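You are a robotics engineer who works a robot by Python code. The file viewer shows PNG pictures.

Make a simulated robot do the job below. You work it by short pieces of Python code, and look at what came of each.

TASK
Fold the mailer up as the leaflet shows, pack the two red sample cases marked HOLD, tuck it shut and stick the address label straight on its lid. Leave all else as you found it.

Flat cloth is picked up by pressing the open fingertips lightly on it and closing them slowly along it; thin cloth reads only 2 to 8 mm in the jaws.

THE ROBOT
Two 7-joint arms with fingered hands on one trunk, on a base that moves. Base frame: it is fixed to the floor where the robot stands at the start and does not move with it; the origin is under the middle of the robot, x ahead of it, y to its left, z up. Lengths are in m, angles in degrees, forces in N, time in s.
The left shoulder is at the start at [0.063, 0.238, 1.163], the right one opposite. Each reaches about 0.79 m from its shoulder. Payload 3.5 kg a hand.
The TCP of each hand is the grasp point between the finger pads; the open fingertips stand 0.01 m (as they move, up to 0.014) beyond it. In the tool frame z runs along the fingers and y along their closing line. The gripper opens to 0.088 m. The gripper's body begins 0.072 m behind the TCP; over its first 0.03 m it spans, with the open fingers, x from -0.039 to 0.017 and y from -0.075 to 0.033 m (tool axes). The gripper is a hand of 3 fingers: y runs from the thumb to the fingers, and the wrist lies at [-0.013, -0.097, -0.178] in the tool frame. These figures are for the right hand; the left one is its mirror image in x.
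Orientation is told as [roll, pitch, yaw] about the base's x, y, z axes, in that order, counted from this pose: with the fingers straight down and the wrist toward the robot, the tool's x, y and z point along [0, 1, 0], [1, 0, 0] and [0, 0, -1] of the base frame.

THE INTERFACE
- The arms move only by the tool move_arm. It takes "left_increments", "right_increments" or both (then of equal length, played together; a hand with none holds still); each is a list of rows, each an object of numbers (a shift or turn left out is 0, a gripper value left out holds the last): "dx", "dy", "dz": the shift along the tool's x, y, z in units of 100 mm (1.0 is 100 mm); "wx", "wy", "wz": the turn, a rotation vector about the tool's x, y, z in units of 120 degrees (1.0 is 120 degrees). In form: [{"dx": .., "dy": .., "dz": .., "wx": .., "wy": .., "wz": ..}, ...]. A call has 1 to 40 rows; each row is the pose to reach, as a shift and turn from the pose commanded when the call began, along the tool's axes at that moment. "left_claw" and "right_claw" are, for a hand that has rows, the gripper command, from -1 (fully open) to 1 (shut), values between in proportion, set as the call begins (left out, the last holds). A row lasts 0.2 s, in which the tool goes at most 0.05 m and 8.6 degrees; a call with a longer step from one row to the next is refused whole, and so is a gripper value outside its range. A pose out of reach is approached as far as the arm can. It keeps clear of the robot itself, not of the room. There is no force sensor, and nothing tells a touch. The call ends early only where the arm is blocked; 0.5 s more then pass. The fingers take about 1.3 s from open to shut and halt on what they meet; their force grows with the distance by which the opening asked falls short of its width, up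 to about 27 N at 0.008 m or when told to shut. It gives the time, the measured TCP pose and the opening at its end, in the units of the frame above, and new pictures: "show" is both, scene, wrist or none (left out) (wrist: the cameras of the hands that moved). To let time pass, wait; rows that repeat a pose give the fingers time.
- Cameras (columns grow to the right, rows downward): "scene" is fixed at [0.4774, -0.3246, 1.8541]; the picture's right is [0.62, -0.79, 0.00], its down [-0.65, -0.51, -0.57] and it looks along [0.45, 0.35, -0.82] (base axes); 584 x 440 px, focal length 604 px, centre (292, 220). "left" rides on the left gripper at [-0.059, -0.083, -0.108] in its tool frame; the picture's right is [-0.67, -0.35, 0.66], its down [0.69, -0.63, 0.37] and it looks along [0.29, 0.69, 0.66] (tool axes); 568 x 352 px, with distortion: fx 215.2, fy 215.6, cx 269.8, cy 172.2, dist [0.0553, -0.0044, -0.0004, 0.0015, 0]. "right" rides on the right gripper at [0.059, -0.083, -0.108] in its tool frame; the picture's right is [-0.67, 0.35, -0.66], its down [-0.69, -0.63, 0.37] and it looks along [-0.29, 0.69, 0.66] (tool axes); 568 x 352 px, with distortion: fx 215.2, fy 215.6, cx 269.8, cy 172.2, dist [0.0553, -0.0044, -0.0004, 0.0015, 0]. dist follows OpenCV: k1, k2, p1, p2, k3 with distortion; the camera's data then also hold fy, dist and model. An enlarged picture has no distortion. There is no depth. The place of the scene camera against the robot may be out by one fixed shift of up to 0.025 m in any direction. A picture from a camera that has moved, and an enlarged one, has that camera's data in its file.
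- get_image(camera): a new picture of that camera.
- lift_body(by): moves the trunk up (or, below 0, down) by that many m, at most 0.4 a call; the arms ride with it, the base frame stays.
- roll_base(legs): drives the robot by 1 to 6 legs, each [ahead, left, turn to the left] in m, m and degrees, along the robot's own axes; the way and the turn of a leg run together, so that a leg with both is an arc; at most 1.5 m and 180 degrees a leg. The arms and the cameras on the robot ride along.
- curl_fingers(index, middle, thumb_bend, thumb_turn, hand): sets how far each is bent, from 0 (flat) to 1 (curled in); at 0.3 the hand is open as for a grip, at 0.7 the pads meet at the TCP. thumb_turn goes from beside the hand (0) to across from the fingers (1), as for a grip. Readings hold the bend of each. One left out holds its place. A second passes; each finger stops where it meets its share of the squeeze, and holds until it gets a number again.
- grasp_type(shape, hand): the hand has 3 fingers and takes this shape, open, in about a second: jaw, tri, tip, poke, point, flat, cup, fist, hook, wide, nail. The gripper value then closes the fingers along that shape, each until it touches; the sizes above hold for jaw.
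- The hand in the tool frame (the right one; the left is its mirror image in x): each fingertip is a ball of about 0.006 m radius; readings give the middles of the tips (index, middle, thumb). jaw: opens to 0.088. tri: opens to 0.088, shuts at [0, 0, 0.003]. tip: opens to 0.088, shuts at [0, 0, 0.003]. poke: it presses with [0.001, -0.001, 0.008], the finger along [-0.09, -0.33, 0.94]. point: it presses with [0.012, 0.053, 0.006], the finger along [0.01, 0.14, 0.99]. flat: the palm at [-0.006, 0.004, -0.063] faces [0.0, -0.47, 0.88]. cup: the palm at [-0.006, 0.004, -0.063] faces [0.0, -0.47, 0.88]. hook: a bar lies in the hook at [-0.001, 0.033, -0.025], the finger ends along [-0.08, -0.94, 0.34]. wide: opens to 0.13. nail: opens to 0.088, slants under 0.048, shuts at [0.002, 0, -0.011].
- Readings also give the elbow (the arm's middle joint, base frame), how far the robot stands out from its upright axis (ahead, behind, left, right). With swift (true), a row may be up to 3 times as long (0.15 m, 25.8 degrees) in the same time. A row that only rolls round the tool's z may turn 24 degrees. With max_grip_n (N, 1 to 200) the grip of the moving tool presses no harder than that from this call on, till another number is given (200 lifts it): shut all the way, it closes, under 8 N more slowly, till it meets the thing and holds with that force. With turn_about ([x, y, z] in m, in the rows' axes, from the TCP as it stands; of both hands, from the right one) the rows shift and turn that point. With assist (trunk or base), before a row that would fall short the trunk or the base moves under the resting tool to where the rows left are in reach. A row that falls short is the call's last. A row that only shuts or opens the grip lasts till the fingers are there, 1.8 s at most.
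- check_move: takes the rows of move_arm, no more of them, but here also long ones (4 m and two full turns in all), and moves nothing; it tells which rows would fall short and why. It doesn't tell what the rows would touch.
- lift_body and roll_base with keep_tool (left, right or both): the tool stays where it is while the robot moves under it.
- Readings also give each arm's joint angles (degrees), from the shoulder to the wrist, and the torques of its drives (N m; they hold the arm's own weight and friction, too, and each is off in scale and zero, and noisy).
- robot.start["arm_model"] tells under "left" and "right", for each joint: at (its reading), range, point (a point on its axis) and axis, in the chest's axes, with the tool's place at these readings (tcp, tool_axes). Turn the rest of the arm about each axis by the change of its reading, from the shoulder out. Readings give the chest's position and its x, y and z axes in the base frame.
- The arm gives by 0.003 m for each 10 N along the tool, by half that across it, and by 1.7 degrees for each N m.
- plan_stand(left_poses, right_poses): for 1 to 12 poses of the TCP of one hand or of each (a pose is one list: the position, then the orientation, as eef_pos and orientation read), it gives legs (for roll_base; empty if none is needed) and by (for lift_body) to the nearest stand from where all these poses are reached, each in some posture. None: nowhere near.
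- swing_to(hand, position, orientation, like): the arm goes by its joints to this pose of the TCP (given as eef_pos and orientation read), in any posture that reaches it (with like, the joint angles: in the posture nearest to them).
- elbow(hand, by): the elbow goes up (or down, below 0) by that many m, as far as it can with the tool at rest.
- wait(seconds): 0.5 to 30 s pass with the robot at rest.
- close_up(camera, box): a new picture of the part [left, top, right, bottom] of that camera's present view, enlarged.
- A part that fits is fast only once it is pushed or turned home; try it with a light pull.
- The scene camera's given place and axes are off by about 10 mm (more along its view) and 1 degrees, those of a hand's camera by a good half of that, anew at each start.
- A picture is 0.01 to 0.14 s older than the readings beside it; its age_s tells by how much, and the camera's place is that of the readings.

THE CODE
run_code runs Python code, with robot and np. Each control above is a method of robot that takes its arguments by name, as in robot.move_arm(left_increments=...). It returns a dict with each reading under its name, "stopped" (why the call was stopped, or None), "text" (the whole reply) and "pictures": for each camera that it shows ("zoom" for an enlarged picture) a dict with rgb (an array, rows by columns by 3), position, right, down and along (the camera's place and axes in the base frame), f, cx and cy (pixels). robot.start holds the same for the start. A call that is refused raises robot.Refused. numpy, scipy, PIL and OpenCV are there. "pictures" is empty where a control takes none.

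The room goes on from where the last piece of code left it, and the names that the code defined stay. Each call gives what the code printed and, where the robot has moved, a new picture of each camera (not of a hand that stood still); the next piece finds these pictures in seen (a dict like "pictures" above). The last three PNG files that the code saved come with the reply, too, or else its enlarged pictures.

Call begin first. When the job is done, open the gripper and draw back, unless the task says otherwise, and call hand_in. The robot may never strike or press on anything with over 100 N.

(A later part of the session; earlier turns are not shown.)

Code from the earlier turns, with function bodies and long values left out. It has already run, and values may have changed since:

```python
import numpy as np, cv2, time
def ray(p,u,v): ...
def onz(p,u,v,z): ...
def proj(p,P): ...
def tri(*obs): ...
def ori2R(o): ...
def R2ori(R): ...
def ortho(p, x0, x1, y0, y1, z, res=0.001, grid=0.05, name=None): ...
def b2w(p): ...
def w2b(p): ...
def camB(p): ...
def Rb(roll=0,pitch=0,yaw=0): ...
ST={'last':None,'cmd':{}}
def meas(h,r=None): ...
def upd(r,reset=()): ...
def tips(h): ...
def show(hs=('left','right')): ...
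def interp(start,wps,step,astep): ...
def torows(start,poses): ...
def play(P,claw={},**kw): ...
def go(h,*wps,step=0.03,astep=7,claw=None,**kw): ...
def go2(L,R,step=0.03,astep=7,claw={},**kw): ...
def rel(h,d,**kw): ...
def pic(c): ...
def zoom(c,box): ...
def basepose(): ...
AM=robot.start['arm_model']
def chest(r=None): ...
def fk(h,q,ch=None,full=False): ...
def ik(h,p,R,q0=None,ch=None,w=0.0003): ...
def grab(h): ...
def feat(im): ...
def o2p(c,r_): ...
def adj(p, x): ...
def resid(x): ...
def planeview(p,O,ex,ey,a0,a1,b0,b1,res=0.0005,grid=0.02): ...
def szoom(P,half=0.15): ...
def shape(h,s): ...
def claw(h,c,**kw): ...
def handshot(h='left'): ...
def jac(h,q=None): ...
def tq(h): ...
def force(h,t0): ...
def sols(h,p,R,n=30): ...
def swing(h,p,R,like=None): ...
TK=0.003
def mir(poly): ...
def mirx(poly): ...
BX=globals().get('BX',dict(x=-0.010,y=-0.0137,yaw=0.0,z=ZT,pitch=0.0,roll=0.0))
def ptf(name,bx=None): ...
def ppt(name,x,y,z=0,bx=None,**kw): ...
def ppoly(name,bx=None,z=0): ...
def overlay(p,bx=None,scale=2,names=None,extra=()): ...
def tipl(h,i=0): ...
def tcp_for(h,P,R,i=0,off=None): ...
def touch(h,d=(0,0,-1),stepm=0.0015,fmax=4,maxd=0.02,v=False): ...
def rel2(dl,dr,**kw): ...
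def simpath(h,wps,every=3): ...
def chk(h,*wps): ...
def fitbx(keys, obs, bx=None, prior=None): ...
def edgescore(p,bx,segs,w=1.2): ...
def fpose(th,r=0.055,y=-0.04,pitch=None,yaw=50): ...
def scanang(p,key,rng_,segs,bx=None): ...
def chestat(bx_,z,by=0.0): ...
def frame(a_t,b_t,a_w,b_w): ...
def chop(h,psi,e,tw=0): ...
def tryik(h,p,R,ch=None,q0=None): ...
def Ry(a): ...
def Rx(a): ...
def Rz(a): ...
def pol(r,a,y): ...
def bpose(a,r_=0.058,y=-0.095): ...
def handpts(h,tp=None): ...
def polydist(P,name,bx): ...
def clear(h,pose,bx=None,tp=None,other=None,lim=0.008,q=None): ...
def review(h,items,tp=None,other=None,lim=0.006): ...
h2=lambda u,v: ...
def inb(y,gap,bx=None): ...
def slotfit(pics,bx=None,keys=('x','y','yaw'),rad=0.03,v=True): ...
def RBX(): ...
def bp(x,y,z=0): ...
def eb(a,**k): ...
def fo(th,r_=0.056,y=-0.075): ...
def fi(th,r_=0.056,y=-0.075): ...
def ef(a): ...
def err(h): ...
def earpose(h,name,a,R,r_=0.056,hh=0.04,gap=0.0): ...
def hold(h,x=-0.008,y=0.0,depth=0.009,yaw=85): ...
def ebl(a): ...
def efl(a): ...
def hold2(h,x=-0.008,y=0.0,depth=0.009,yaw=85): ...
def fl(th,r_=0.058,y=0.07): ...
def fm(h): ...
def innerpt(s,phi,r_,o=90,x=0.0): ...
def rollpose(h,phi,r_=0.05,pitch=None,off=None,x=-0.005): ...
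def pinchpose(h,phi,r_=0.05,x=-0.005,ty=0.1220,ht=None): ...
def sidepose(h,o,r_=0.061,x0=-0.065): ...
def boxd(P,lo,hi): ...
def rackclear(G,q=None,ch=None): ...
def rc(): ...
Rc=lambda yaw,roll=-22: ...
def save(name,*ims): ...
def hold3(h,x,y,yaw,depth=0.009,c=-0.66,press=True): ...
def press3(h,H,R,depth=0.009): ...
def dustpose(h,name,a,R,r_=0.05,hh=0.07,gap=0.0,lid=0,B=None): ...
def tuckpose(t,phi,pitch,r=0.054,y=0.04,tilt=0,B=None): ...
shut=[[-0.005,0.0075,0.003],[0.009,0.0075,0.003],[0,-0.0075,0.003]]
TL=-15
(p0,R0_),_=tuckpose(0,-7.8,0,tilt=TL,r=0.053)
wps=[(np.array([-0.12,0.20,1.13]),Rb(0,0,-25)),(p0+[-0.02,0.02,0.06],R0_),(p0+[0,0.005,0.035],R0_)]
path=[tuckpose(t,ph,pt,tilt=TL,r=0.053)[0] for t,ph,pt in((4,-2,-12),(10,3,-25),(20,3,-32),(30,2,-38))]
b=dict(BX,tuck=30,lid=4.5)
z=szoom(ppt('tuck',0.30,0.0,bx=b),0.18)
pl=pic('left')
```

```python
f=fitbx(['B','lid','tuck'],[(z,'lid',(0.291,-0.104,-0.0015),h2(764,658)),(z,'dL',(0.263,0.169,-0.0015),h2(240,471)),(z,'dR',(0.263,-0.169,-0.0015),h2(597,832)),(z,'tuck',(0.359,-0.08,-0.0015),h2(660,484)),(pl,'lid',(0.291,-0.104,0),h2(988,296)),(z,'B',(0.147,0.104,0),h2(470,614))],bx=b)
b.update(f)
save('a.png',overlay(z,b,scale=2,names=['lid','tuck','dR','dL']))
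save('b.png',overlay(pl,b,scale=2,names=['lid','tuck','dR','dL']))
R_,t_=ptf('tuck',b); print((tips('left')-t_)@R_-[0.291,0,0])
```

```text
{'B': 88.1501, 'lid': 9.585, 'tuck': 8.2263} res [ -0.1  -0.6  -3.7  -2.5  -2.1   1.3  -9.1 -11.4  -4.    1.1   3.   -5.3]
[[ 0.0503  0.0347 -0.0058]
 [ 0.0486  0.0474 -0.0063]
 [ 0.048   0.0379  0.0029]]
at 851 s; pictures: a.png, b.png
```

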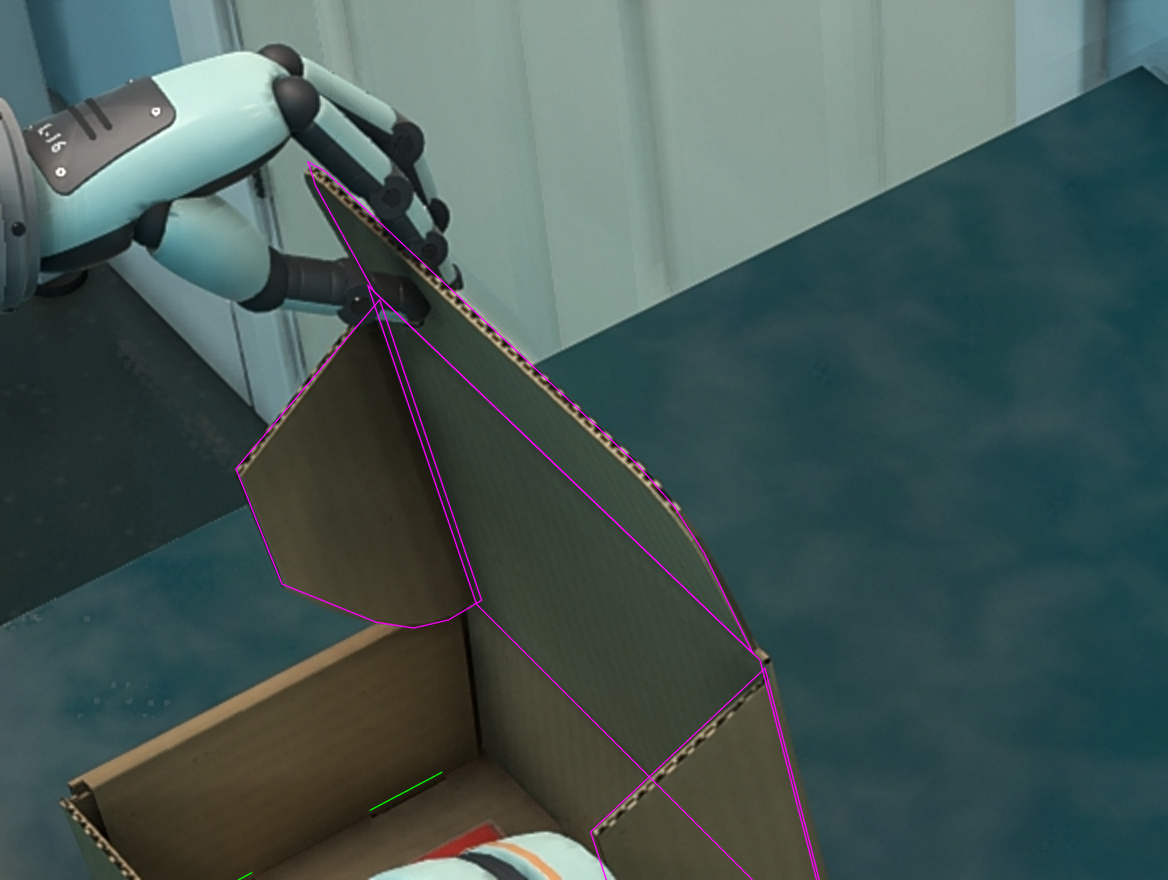

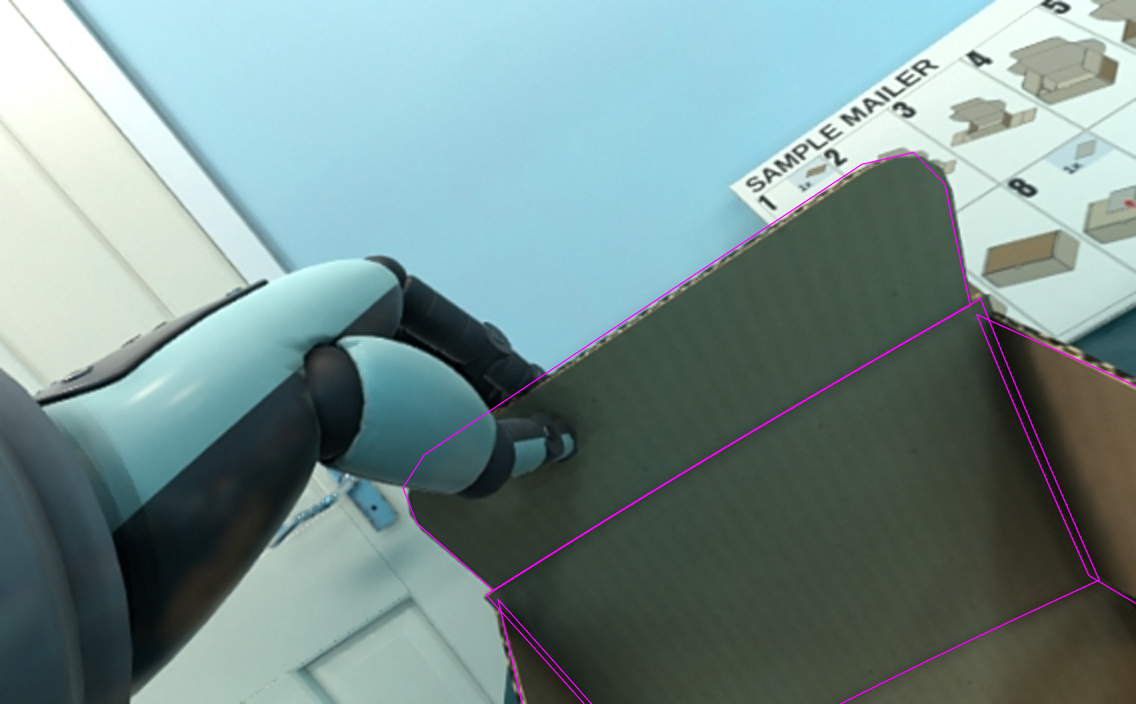

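```python
claw('left',1,max_grip_n=200)
t0=tq('left')
path=[tuckpose(t,ph,pt,tilt=TL,r=0.049)[0] for t,ph,pt in((20,7,-50),(35,5,-58),(48,3,-62))]
go('left',*path,step=0.003,astep=4); show(('left',)); print(ST['last']['left_fingertips'])
b=dict(BX,tuck=48,lid=5,B=88)
z=szoom(ppt('tuck',0.30,0.0,bx=b),0.18); save('a.png',overlay(z,b,scale=2,names=['lid','tuck','dR','dL']))
pl=pic('left');save('b.png',overlay(pl,b,scale=2,names=['lid','tuck','dR','dL','oL','F']))
```

```text
left p [-0.0888  0.0622  1.0514] ori [-15.5 -62.4   0.3] err mm [-3.   0.3  2.2] deg 0.5 w 0.0 q [50.3, 45.3, -73.4, 124.1, -19.4, -89.9, 128.9] elb [-0.321  0.402  1.069]
[[-0.0048, 0.0067, 0.0044], [0.0112, 0.0062, 0.0028], [-0.001, -0.003, 0.0012]]
at 854 s; pictures: scene, left, a.png, b.png
```

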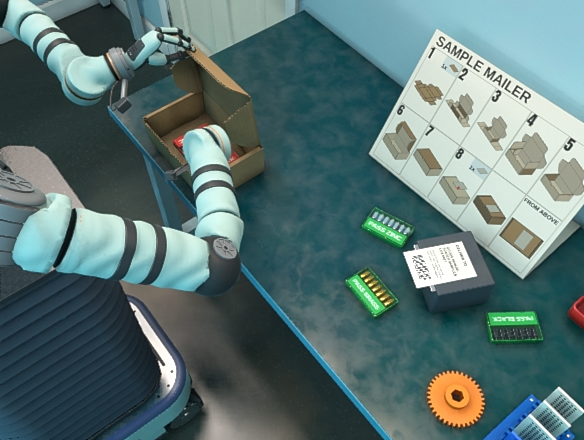

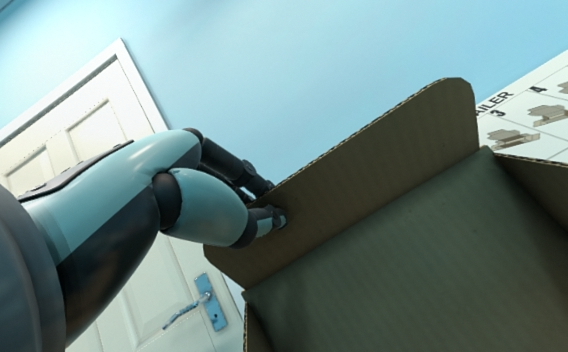

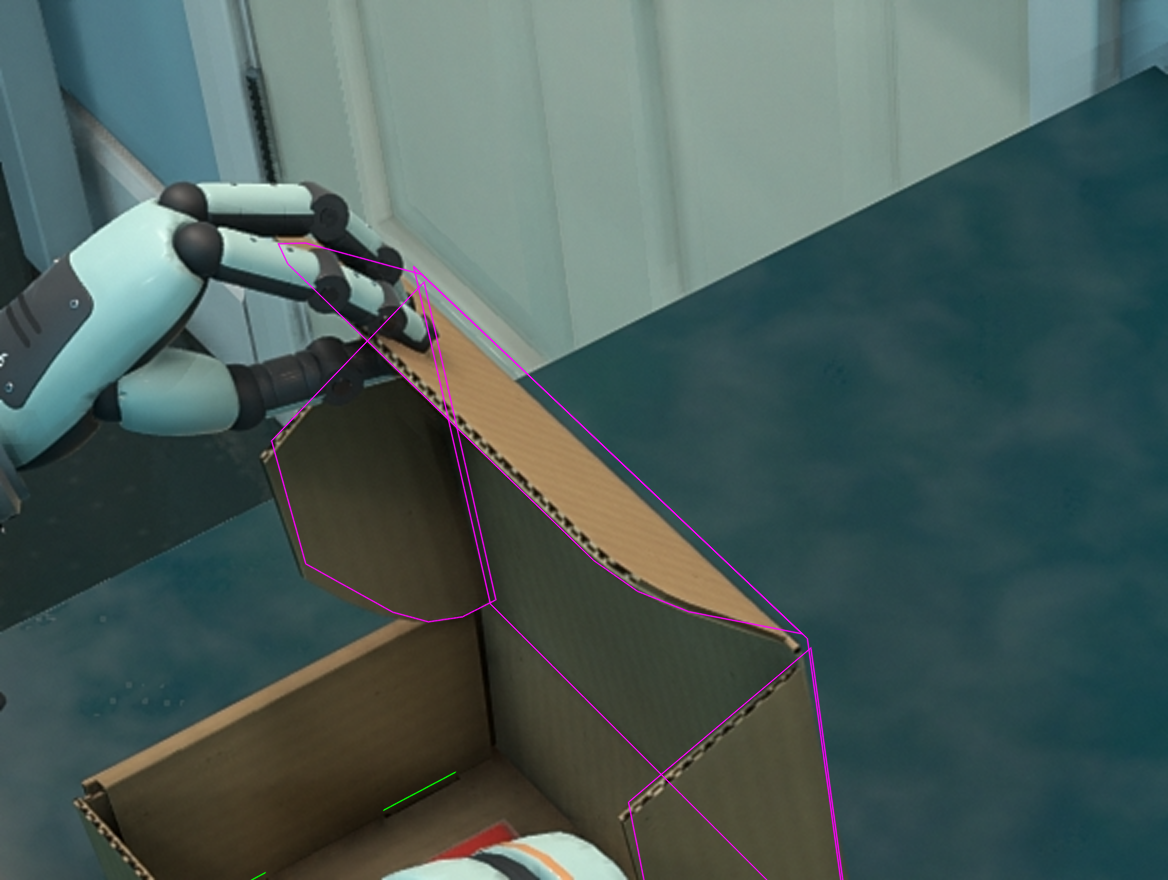

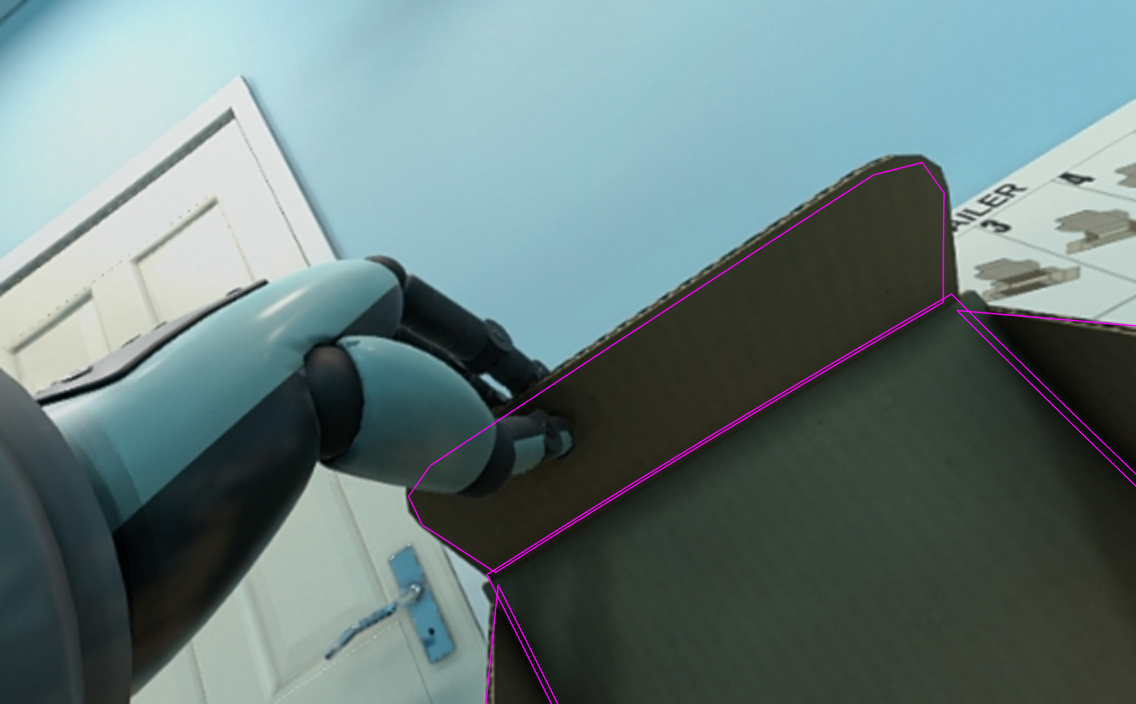

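```python
items=[tuckpose(t,ph,pt,tilt=TL,r=0.049) for t,ph,pt in((60,1,-66),(72,0,-70),(84,-1,-74),(96,-2,-78))]
review('left',items,lim=0.012)
print(chk('left',*[i[0] for i in items])[:200])
go('left',*[i[0] for i in items],step=0.005,astep=4); show(('left',)); print(ST['last']['left_fingertips'])
b=dict(BX,tuck=96,lid=0,B=88)
z=szoom(ppt('tuck',0.30,0.0,bx=b),0.18); save('a.png',overlay(z,b,scale=2,names=['lid','tuck','dR','dL']))
pl=pic('left');save('b.png',overlay(pl,b,scale=2,names=['lid','tuck','dR','dL','oL','F']))
```

```text
{'tuck': 60, 'lid': 3.5, 'B': 87.5} [50, 44, -76, 120, -26, -89, 132]  {'index>tuck': 11, 'indextip>tuck': -1, 'middle>tuck': 11, 'middletip>tuck': -1, 'thumb>tuck': 8, 'thumbtip>tuck': -4}
{'tuck': 72, 'lid': 2.5, 'B': 87.5} [49, 43, -78, 116, -33, -90, 136]  {'indextip>tuck': -1, 'middletip>tuck': -1, 'thumb>tuck': 6, 'thumbtip>tuck': -5}
{'tuck': 84, 'lid': 1.5, 'B': 87.5} [48, 42, -80, 112, -39, -91, 140]  {'indextip>tuck': -1, 'middletip>tuck': -2, 'thumb>tuck': 4, 'thumbtip>tuck': -5}
{'tuck': 96, 'lid': 0.5, 'B': 87.5} [47, 40, -81, 108, -44, -93, 144]  {'indextip>tuck': -1, 'middletip>tuck': -2, 'thumb>tuck': 2, 'thumbtip>tuck': -5}
every row is in reach
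left fingertips at the last pose, as now bent (base frame): [[1.105, 0.411, 1.019], [1.112, 0.427, 1.017], [1.104, 0.416, 1.01]]
left p [-0.0864  0.0613  1.0165] ori [-17.4 -78.6   1.9] err mm [-2.1 -0.6  2.2] deg 0.9 w 0.0 q [46.9, 40.6, -80.7, 108.9, -45.0, -92.8, 144.0] elb [-0.327  0.387  1.041]
[[-0.0053, 0.0044, 0.0028], [0.0076, 0.0068, 0.0026], [-0.0001, -0.0046, 0.0015]]
at 856 s; pictures: scene, left, a.png, b.png
```

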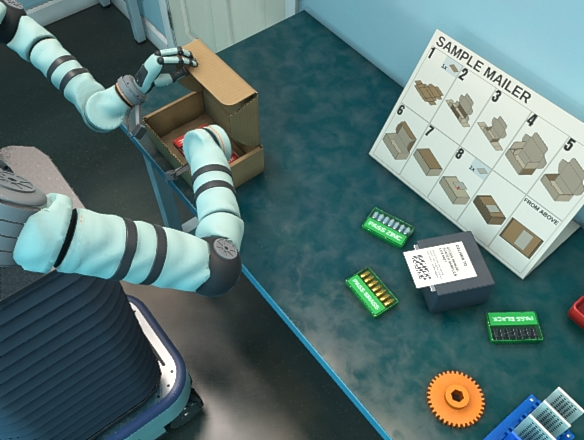

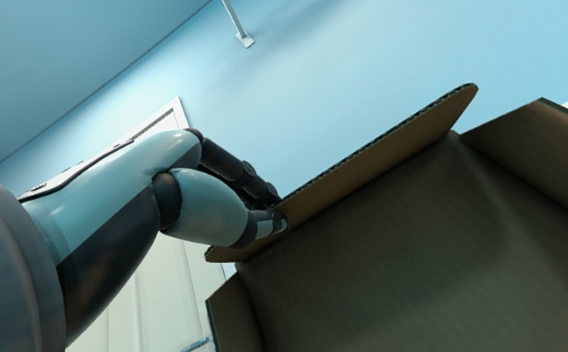

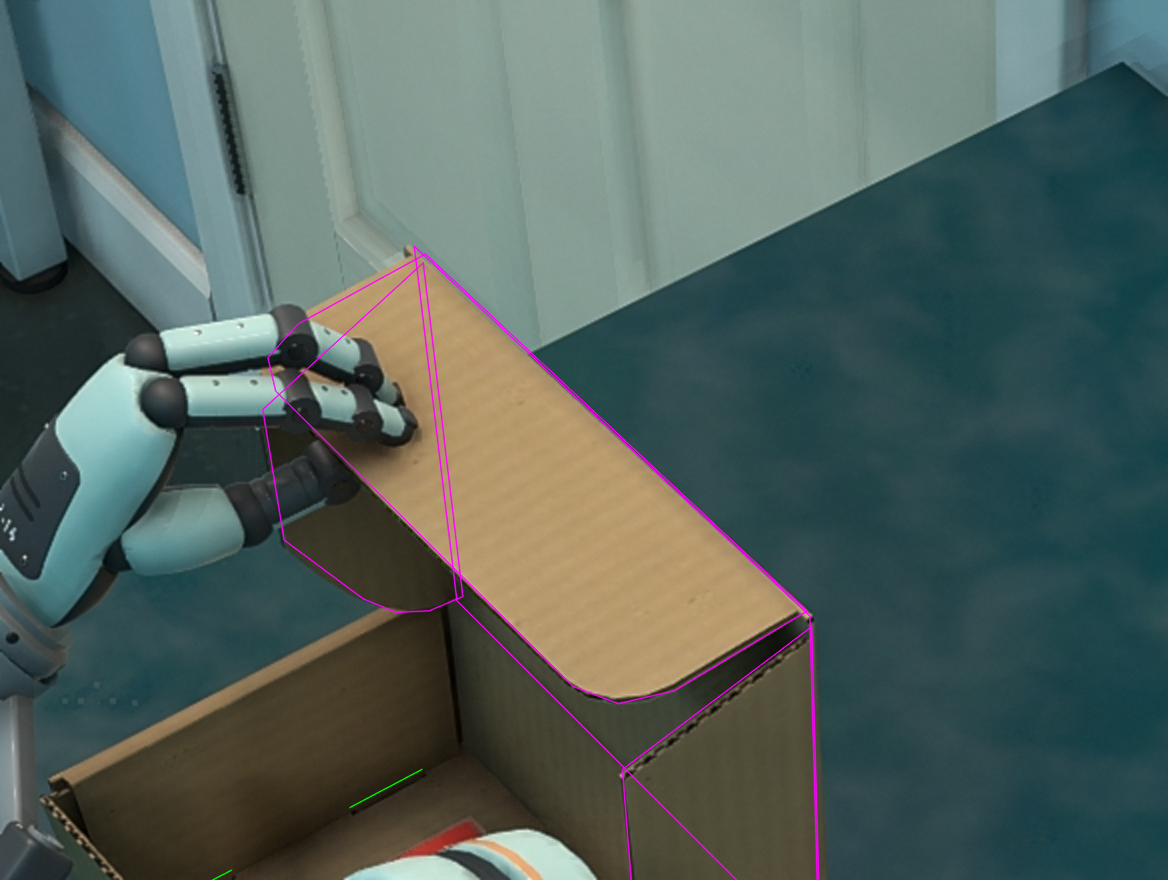

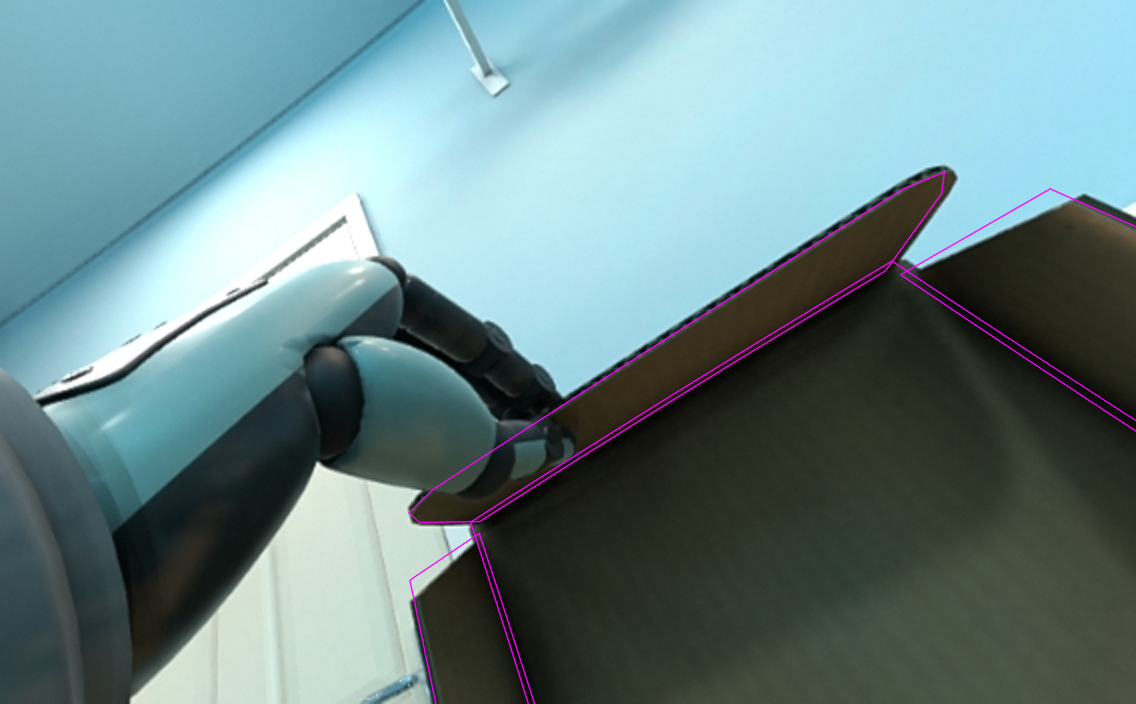

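```python
items=[tuckpose(t,ph,pt,tilt=TL,r=0.049) for t,ph,pt in((84,-2,-74),(72,-2,-68),(62,-2,-62))]
go('left',*[i[0] for i in items],step=0.006,astep=4)
claw('left',0.0)
p,R=ST['cmd']['left']
go('left',(p-R[:,2]*0.05+[0,0,0.005],R),step=0.015)
b=dict(BX,tuck=60,lid=0,B=88)
z=szoom(ppt('tuck',0.30,0.0,bx=b),0.18); save('a.png',overlay(z,b,scale=2,names=['lid','tuck','dR','dL']))
pl=pic('left');save('b.png',overlay(pl,b,scale=2,names=['lid','tuck','dR','dL','oL','F']))
```

```text
at 861 s; pictures: scene, left, a.png, b.png
```

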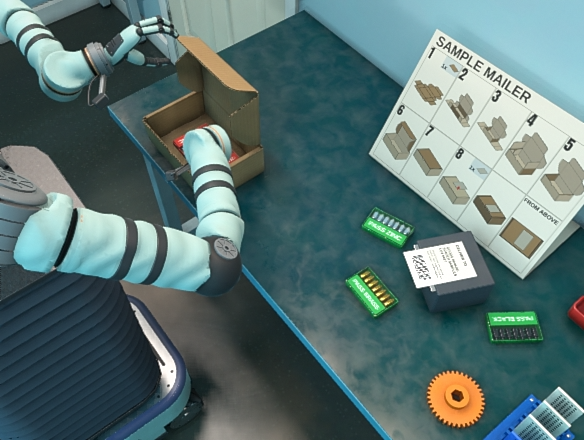

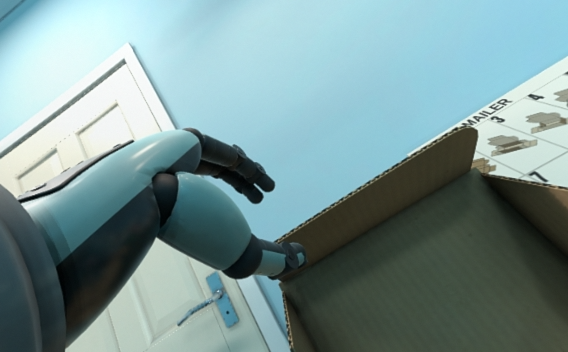

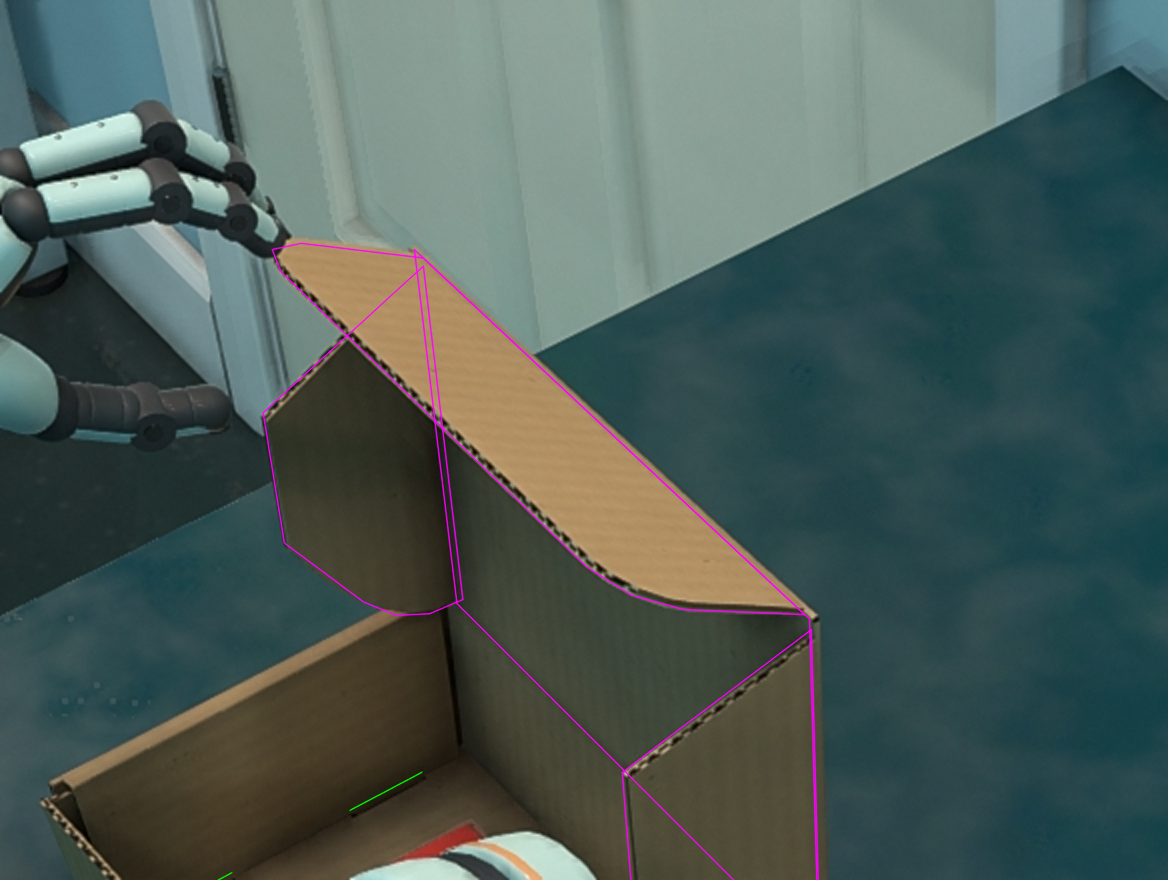

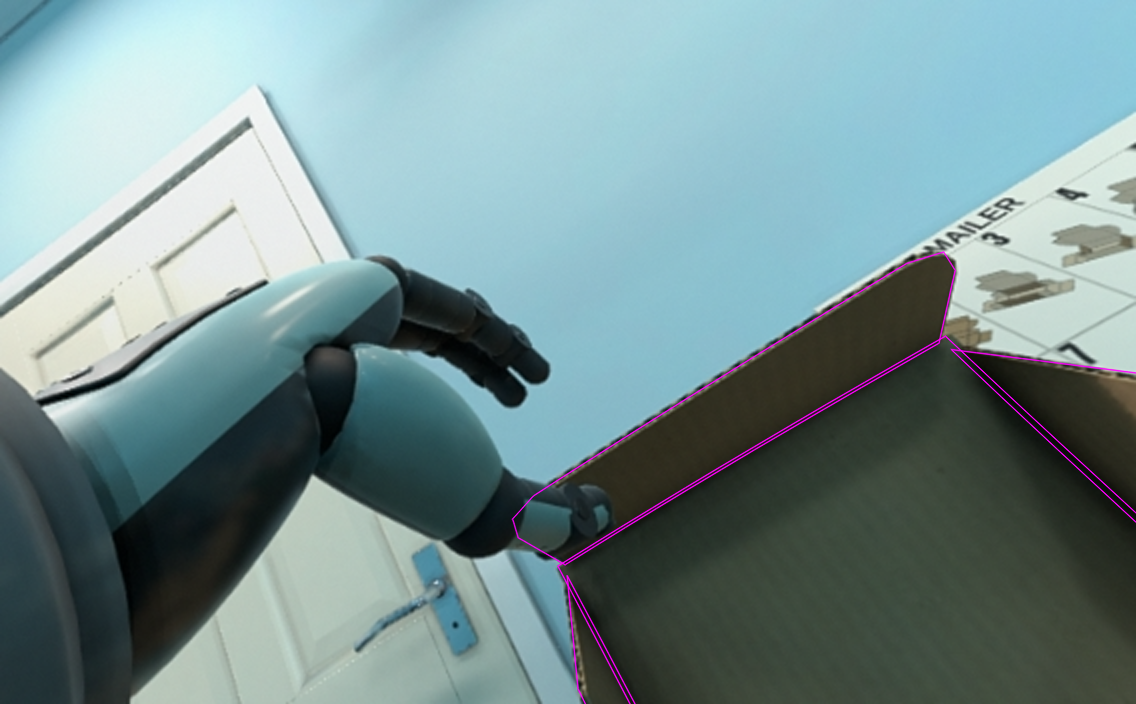

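```python
BX.update(tuck=60,lid=0,B=88)
p,R=ST['cmd']['right']
wps=[(p+[0,0,0.03],R),(p+[-0.005,0,0.10],R),(p+[-0.03,-0.10,0.13],R)]
review('right',[(w,) for w in wps],lim=0.01)
go('right',*wps,step=0.02)
claw('right',-0.8); claw('left',-0.36)
print(ST['last']['left_fingertips'],ST['last']['right_fingertips'])
def mid(h): t=np.array(ST['last'][h+'_fingertips']); return (t[0]+t[1])/2
RW=RBX()@Rb(0,-25,90)
top=ppt('sR',0,-0.192,-TK); print('spine top',top-bp(0,0,0))
PW=top+[0.005,-0.001,0.0065]
HW=(PW-RW@mid('right'),RW)
review('right',[((HW[0]+[0,-0.02,0.04],RW),),(HW,),(HW,{'lid':40}),(HW,{'lid':63,'tuck':100}),(HW,{'lid':88,'tuck':90})],lim=0.01)
def jawpose(phi,t,r=0.046,y=-0.025,tilt=-15,B=90,gt=0.0,gf=0.0,v=False):
    b=dict(BX,B=B,lid=phi+90-B,tuck=t); tp=np.array(ST['last']['left_fingertips']); F=(tp[0]+tp[1])/2; T=tp[2]
    c=np.hypot(F[1]-T[1],F[2]-T[2])
    PT=ppt('tuck',0.291+r,y,-TK-0.0058-gt,bx=b)
    ss=np.linspace(-0.005,0.1,1051); d=[np.linalg.norm(ppt('lid',0.291-s_,y,-TK-0.0058-gf,bx=b)-PT) for s_ in ss[::10]]
    s_=np.interp(c,d,ss[::10]); PF=ppt('lid',0.291-s_,y,-TK-0.0058-gf,bx=b)
    e=RBX().T@(PF-PT); pitch=-np.degrees(np.arctan2(e[2],e[0]))
    R=RBX()@Ry(pitch)@Rx(tilt)@Rb()
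    e0=RBX().T@R@(F-T); R=RBX()@Ry(pitch+(np.degrees(np.arctan2(e0[2],e0[0]))+pitch))@Rx(tilt)@Rb()
    if v: print('s %.3f pitch %.0f'%(s_,pitch))
    return (PT-R@T,R),{'lid':b['lid'],'tuck':t,'B':B}
items=[jawpose(ph,t,r=r,v=True) for ph,t,r in((0,60,0.05),(15,62,0.05),(30,68,0.049),(42,82,0.047),(52,100,0.046),(62,104,0.045),(67,104,0.045))]
review('left',items,other=HW,lim=0.008)
```

```text
[50, 37, -64, 97, 76, -56, 8]  {}
 [56, 42, -62, 107, 82, -63, 17]  {}
 [50, 62, -56, 119, 92, -60, 8]  {}
[[-0.005, 0.0345, 0.003], [0.0092, 0.0359, 0.0034], [0.0003, -0.0366, 0.0023]] [[0.0048, 0.0448, 0.0028], [-0.0086, 0.046, 0.0026], [0.0, -0.0452, 0.0023]]
spine top [ 0.     -0.1123  0.0731]
 [37, 46, -33, 81, 137, -79, -56]  {}
 [36, 40, -35, 76, 134, -77, -60]  {'indextip>oR': 2, 'middletip>oR': 3, 'indextip>sR': 0, 'middletip>sR': 1, 'indextip>iR': 3, 'middletip>iR': 3}
{'lid': 40} [36, 40, -35, 76, 134, -77, -60]  {'indextip>oR': 2, 'middletip>oR': 3, 'indextip>sR': 0, 'middletip>sR': 1, 'indextip>iR': 3, 'middletip>iR': 3, 'index>dR': 6, 'indextip>dR': 6, 'middle>dR': 5, 'middletip>dR': 4}
{'lid': 63, 'tuck': 100} [36, 40, -35, 76, 134, -77, -60]  {'middle>lid': 6, 'middletip>lid': 6, 'indextip>oR': 2, 'middletip>oR': 3, 'indextip>sR': 0, 'middletip>sR': 1, 'indextip>iR': 3, 'middletip>iR': 3, 'index>dR': 4, 'indextip>dR': 4, 'middle>dR': 3, 'middletip>dR': 3}
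{'lid': 88, 'tuck': 90} [36, 40, -35, 76, 134, -77, -60]  {'indextip>lid': 4, 'middletip>lid': 3, 'indextip>oR': 2, 'middletip>oR': 3, 'indextip>sR': 0, 'middletip>sR': 1, 'indextip>iR': 3, 'middletip>iR': 3, 'indextip>dR': 3, 'middletip>dR': 2}
s 0.023 pitch 49
s 0.023 pitch 33
s 0.026 pitch 16
s 0.035 pitch 1
s 0.048 pitch -11
s 0.053 pitch -19
s 0.053 pitch -24
{'lid': 0, 'tuck': 60, 'B': 90} [83, 16, -49, 45, 122, -121, 94]  {'indextip>lid': 1, 'middletip>lid': -1, 'thumbtip>tuck': 0}
{'lid': 15, 'tuck': 62, 'B': 90} [72, 26, -48, 83, 106, -114, 108]  {'indextip>lid': 1, 'middletip>lid': -1, 'thumbtip>tuck': 0}
{'lid': 30, 'tuck': 68, 'B': 90} [63, 30, -51, 106, 85, -111, 117]  {'indextip>lid': 1, 'middletip>lid': -1, 'thumbtip>tuck': 0}
{'lid': 42, 'tuck': 82, 'B': 90} [55, 31, -57, 117, 61, -107, 121]  {'indextip>lid': 1, 'middletip>lid': -1, 'thumbtip>tuck': 0}
{'lid': 52, 'tuck': 100, 'B': 90} [51, 31, -65, 120, 39, -102, 122]  {'indextip>lid': 1, 'middletip>lid': -1, 'thumbtip>tuck': 0}
{'lid': 62, 'tuck': 104, 'B': 90} [48, 31, -73, 119, 23, -99, 126]  {'indextip>lid': 1, 'middletip>lid': -1, 'thumbtip>tuck': 0}
{'lid': 67, 'tuck': 104, 'B': 90} [47, 31, -76, 118, 14, -98, 128]  {'indextip>lid': 1, 'middletip>lid': -1, 'thumbtip>tuck': 0}
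at 866 s; pictures: scene, right, left
```

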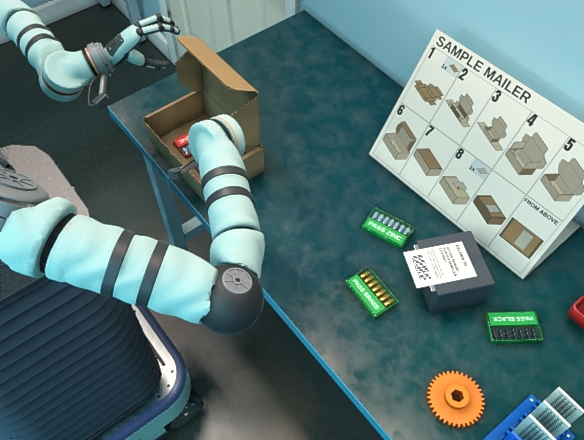

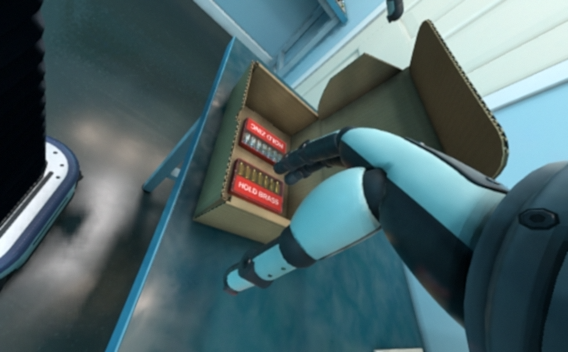

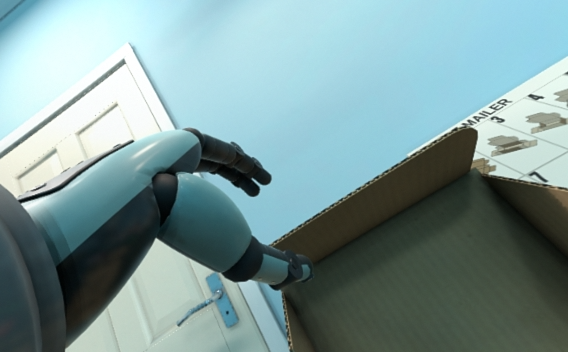

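```python
go('right',(ST['cmd']['right'][0]+[0,-0.06,0.0],None),(HW[0]+[0,-0.03,0.05],RW),(HW[0]+[0,0,0.004],RW),step=0.02)
show(('right',)); print((tips('right')-bp(0,0,0)).round(4))
z=szoom(PW,0.07); save('a.png',overlay(z,scale=2,names=['sR','oR','dR'],extra=list(tips('right'))))
pr=zoom('right',[220,110,380,210]);save('b.png',overlay(pr,scale=2,names=['sR','oR','dR'],extra=list(tips('right'))))
```

```text
right p [-0.1109 -0.1337  0.8693] ori [  0.1 -25.1  90. ] err mm [1.  0.8 0.5] deg 0.1 w 0.0773 q [38.7, 44.5, -41.8, 78.1, 138.0, -71.3, -63.1] elb [-0.36  -0.414  1.045]
[[-0.0008 -0.1131  0.0838]
 [ 0.0126 -0.112   0.0844]
 [ 0.004  -0.1948  0.046 ]]
at 869 s; pictures: scene, right, a.png, b.png
```

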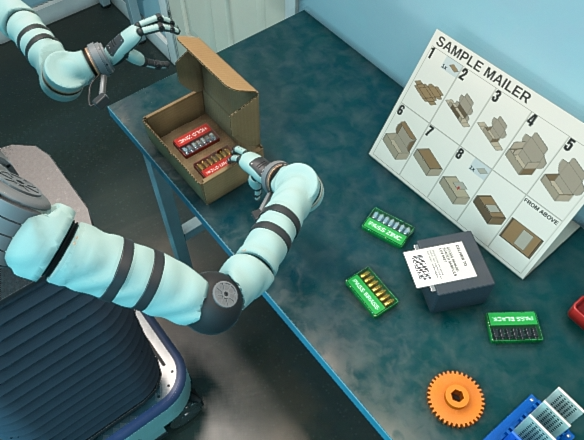

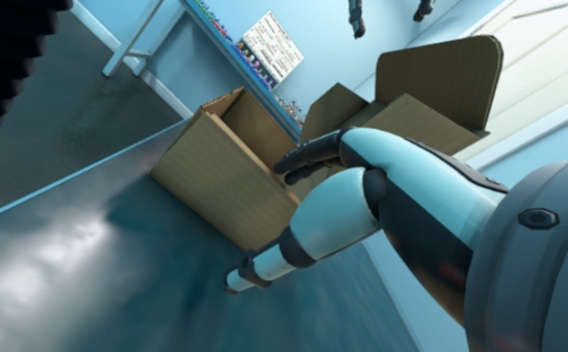

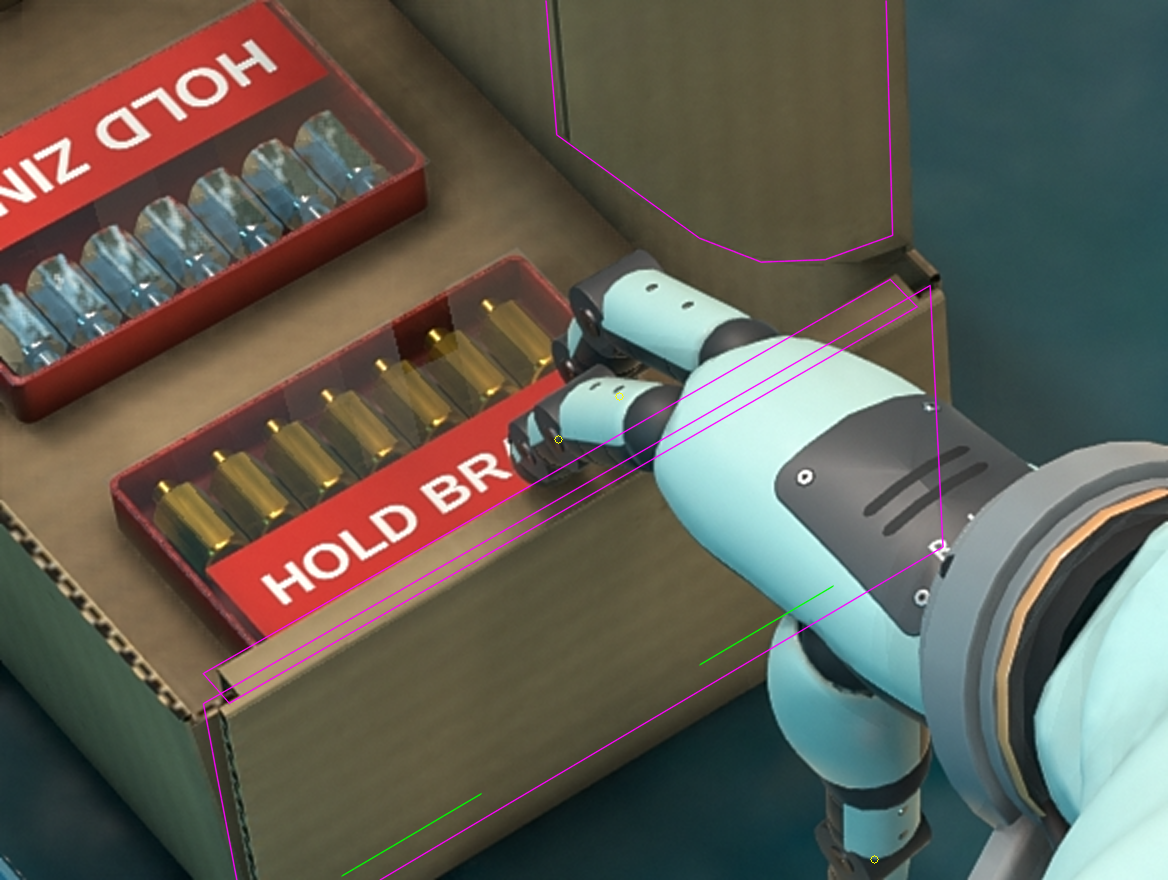

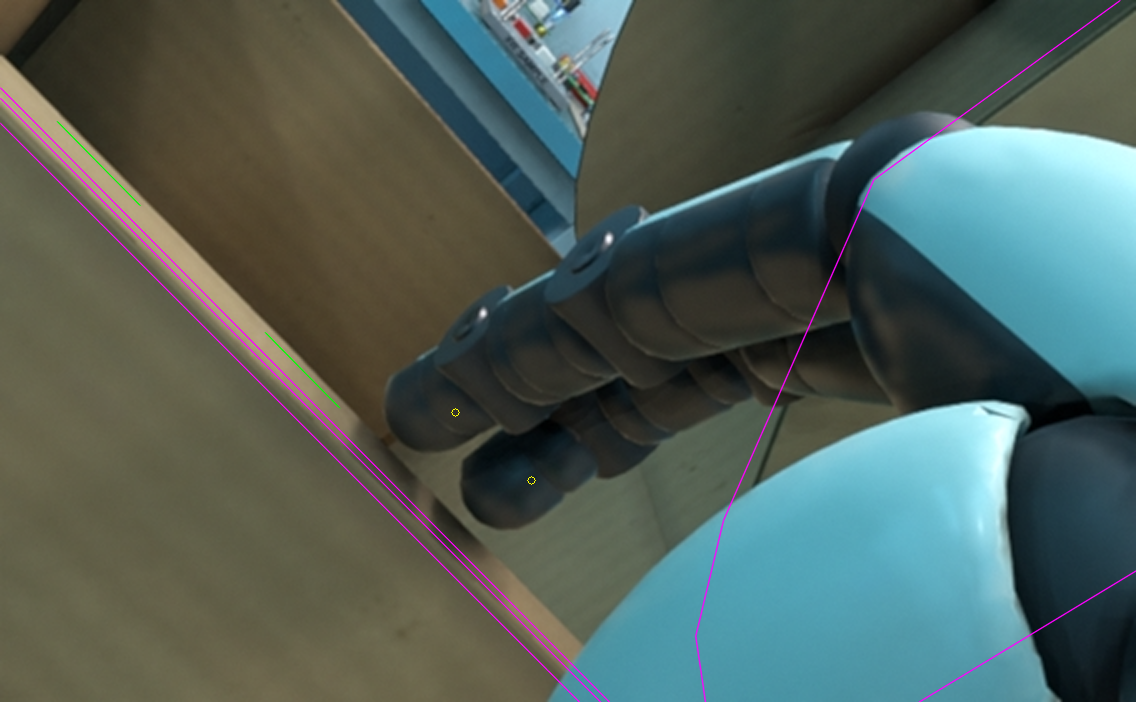

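```python
HW=(HW[0]+[-0.001,-0.0025,0],RW)
go('right',(HW[0]+[0,0,0.004],RW)); rel('right',[0,0,0]); t0=tq('right'); tp0=np.array(ST['last']['right_fingertips'])
for dz in(0.0,-0.003,-0.006,-0.009):
    go('right',(HW[0]+[0,0,dz],RW),step=0.003)
    print(dz,(tips('right')-bp(0,0,0))[:2].round(4).tolist(),force('right',t0).round(1),'err %.1f'%err('right'),(np.array(ST['last']['right_fingertips'])-tp0)[:2].round(4).tolist())
z=szoom(PW,0.07); save('a.png',overlay(z,scale=2,names=['sR','oR','dR'],extra=list(tips('right'))))
pr=zoom('right',[220,110,380,210]);save('b.png',overlay(pr,scale=2,names=['sR','oR','dR'],extra=list(tips('right'))))
```

```text
0.0 [[-0.0033, -0.1161, 0.079], [0.0101, -0.1151, 0.0797]] [0.3 0.1 1.5] err 0.6 [[0.0, 0.0, 0.0], [0.0, 0.0, 0.0]]
-0.003 [[-0.0042, -0.1151, 0.0778], [0.0093, -0.1145, 0.0784]] [ 0.6 -0.4  4.6] err 2.1 [[-0.0004, 0.0015, 0.0002], [-0.0005, 0.0011, 0.0001]]
-0.006 [[-0.0043, -0.1148, 0.0778], [0.0092, -0.1142, 0.0784]] [-1.4 -1.6 10.7] err 4.0 [[-0.0004, 0.0015, 0.0002], [-0.0005, 0.0011, 0.0001]]
-0.009 [[-0.0033, -0.1135, 0.0797], [0.0106, -0.112, 0.079]] [-3.2 -0.8 15.3] err 7.1 [[0.0004, 0.0025, -0.0007], [-0.0001, 0.0023, 0.0008]]
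at 873 s; pictures: scene, right, a.png, b.png
```

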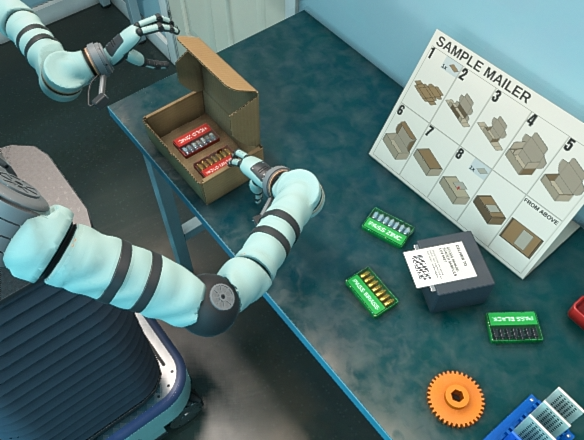

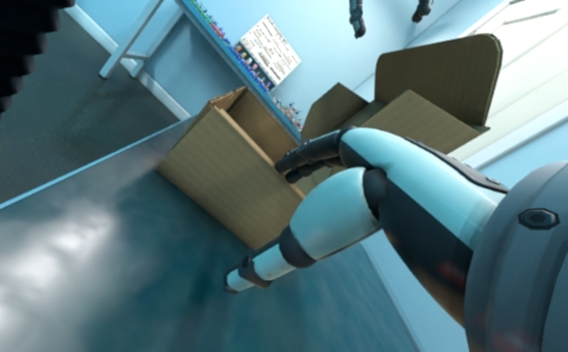

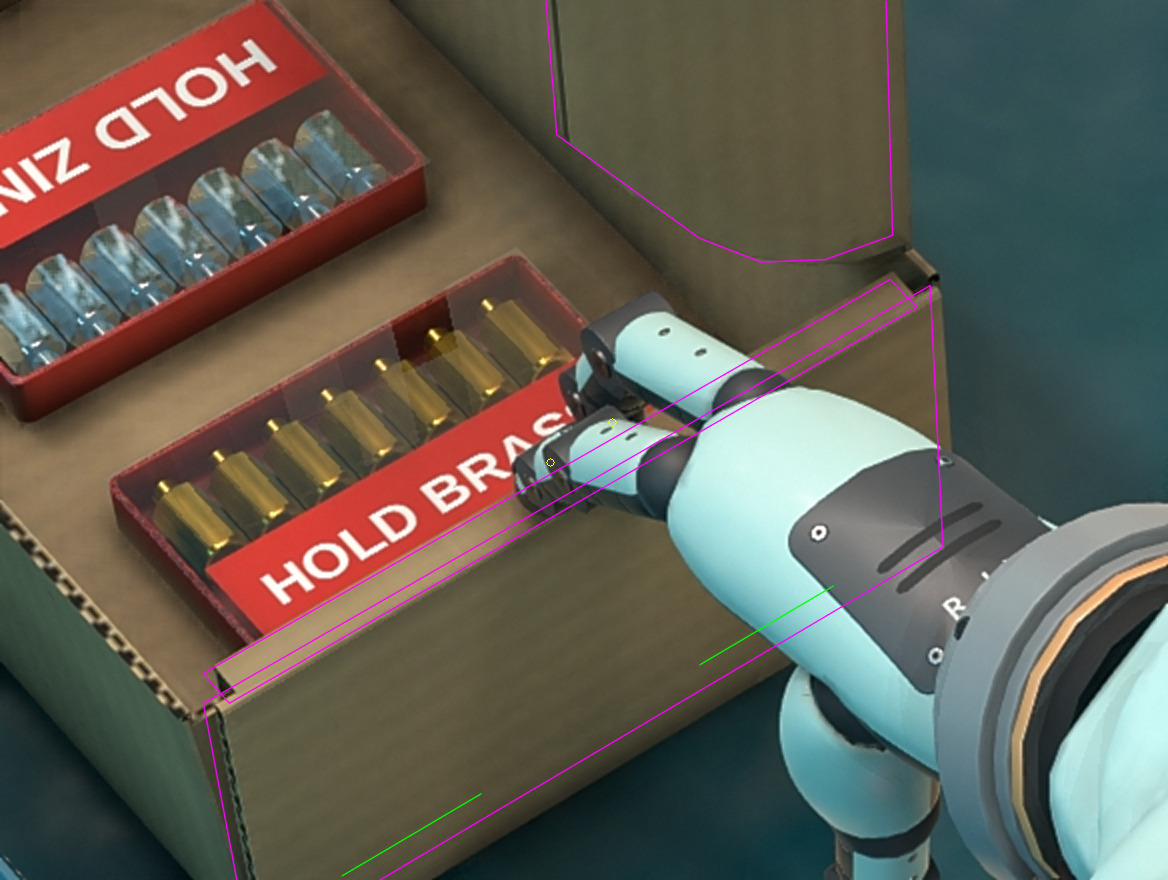

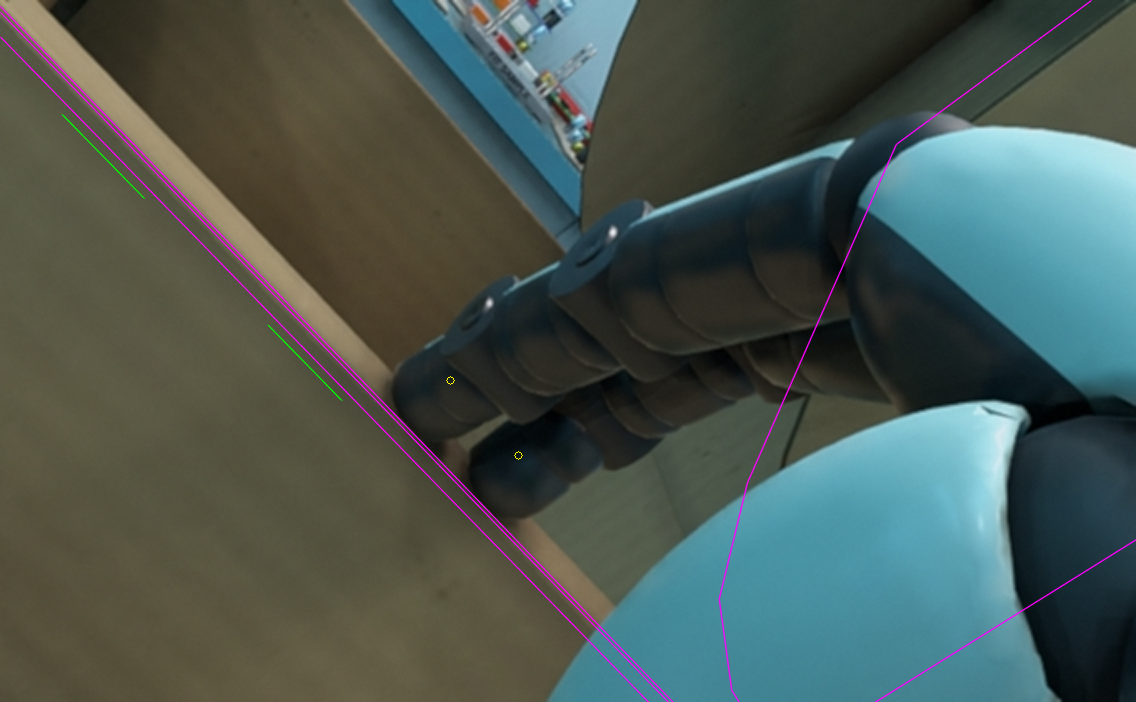

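```python
go('right',(HW[0]+[0,-0.0005,-0.011],RW),step=0.003); print(force('right',t0).round(1),(tips('right')-bp(0,0,0))[:2].round(4).tolist())
(p0,R0_),_=jawpose(-2,60,r=0.05,B=88,gt=0.003,gf=0.003)
p,R=ST['cmd']['left']
wps=[(p+[-0.02,0,0.05],Ry(-35)@Rx(-15)@Rb()),(np.array([-0.09,0.03,1.125]),Ry(10)@Rx(-15)@Rb()),(p0-R0_[:,2]*0.05,R0_),(p0-R0_[:,2]*0.01,R0_)]
review('left',[(w,) for w in interp(ST['cmd']['left'],wps,0.04,20)],lim=0.012)
print(chk('left',*wps)[:200])
```

```text
[-4.9 -0.7 19.8] [[-0.0024, -0.114, 0.0781], [0.0109, -0.1122, 0.0791]]
 [51, 49, -62, 141, 12, -101, 120]  {}
 [40, 28, -33, 142, 37, -115, 95]  {}
 [47, 19, -25, 132, 62, -134, 103]  {}
 [58, 21, -24, 119, 86, -143, 117]  {}
 [67, 22, -26, 102, 102, -144, 122]  {}
 [70, 18, -24, 84, 105, -143, 115]  {}
 [77, 13, -21, 58, 105, -141, 104]  {}
 [95, 5, -23, 11, 97, -122, 75] E0.012 {}
 [85, 6, -24, 30, 102, -131, 89]  {'indextip>lid': 11, 'middletip>lid': 9}
left hand would fall short: row 11 (row 11: the arm is stretched; short by 0.007 m and 2.0 degrees; another posture of the arm reaches the last pose; with assist the robot looks for a place from which
at 873 s; pictures: scene
```

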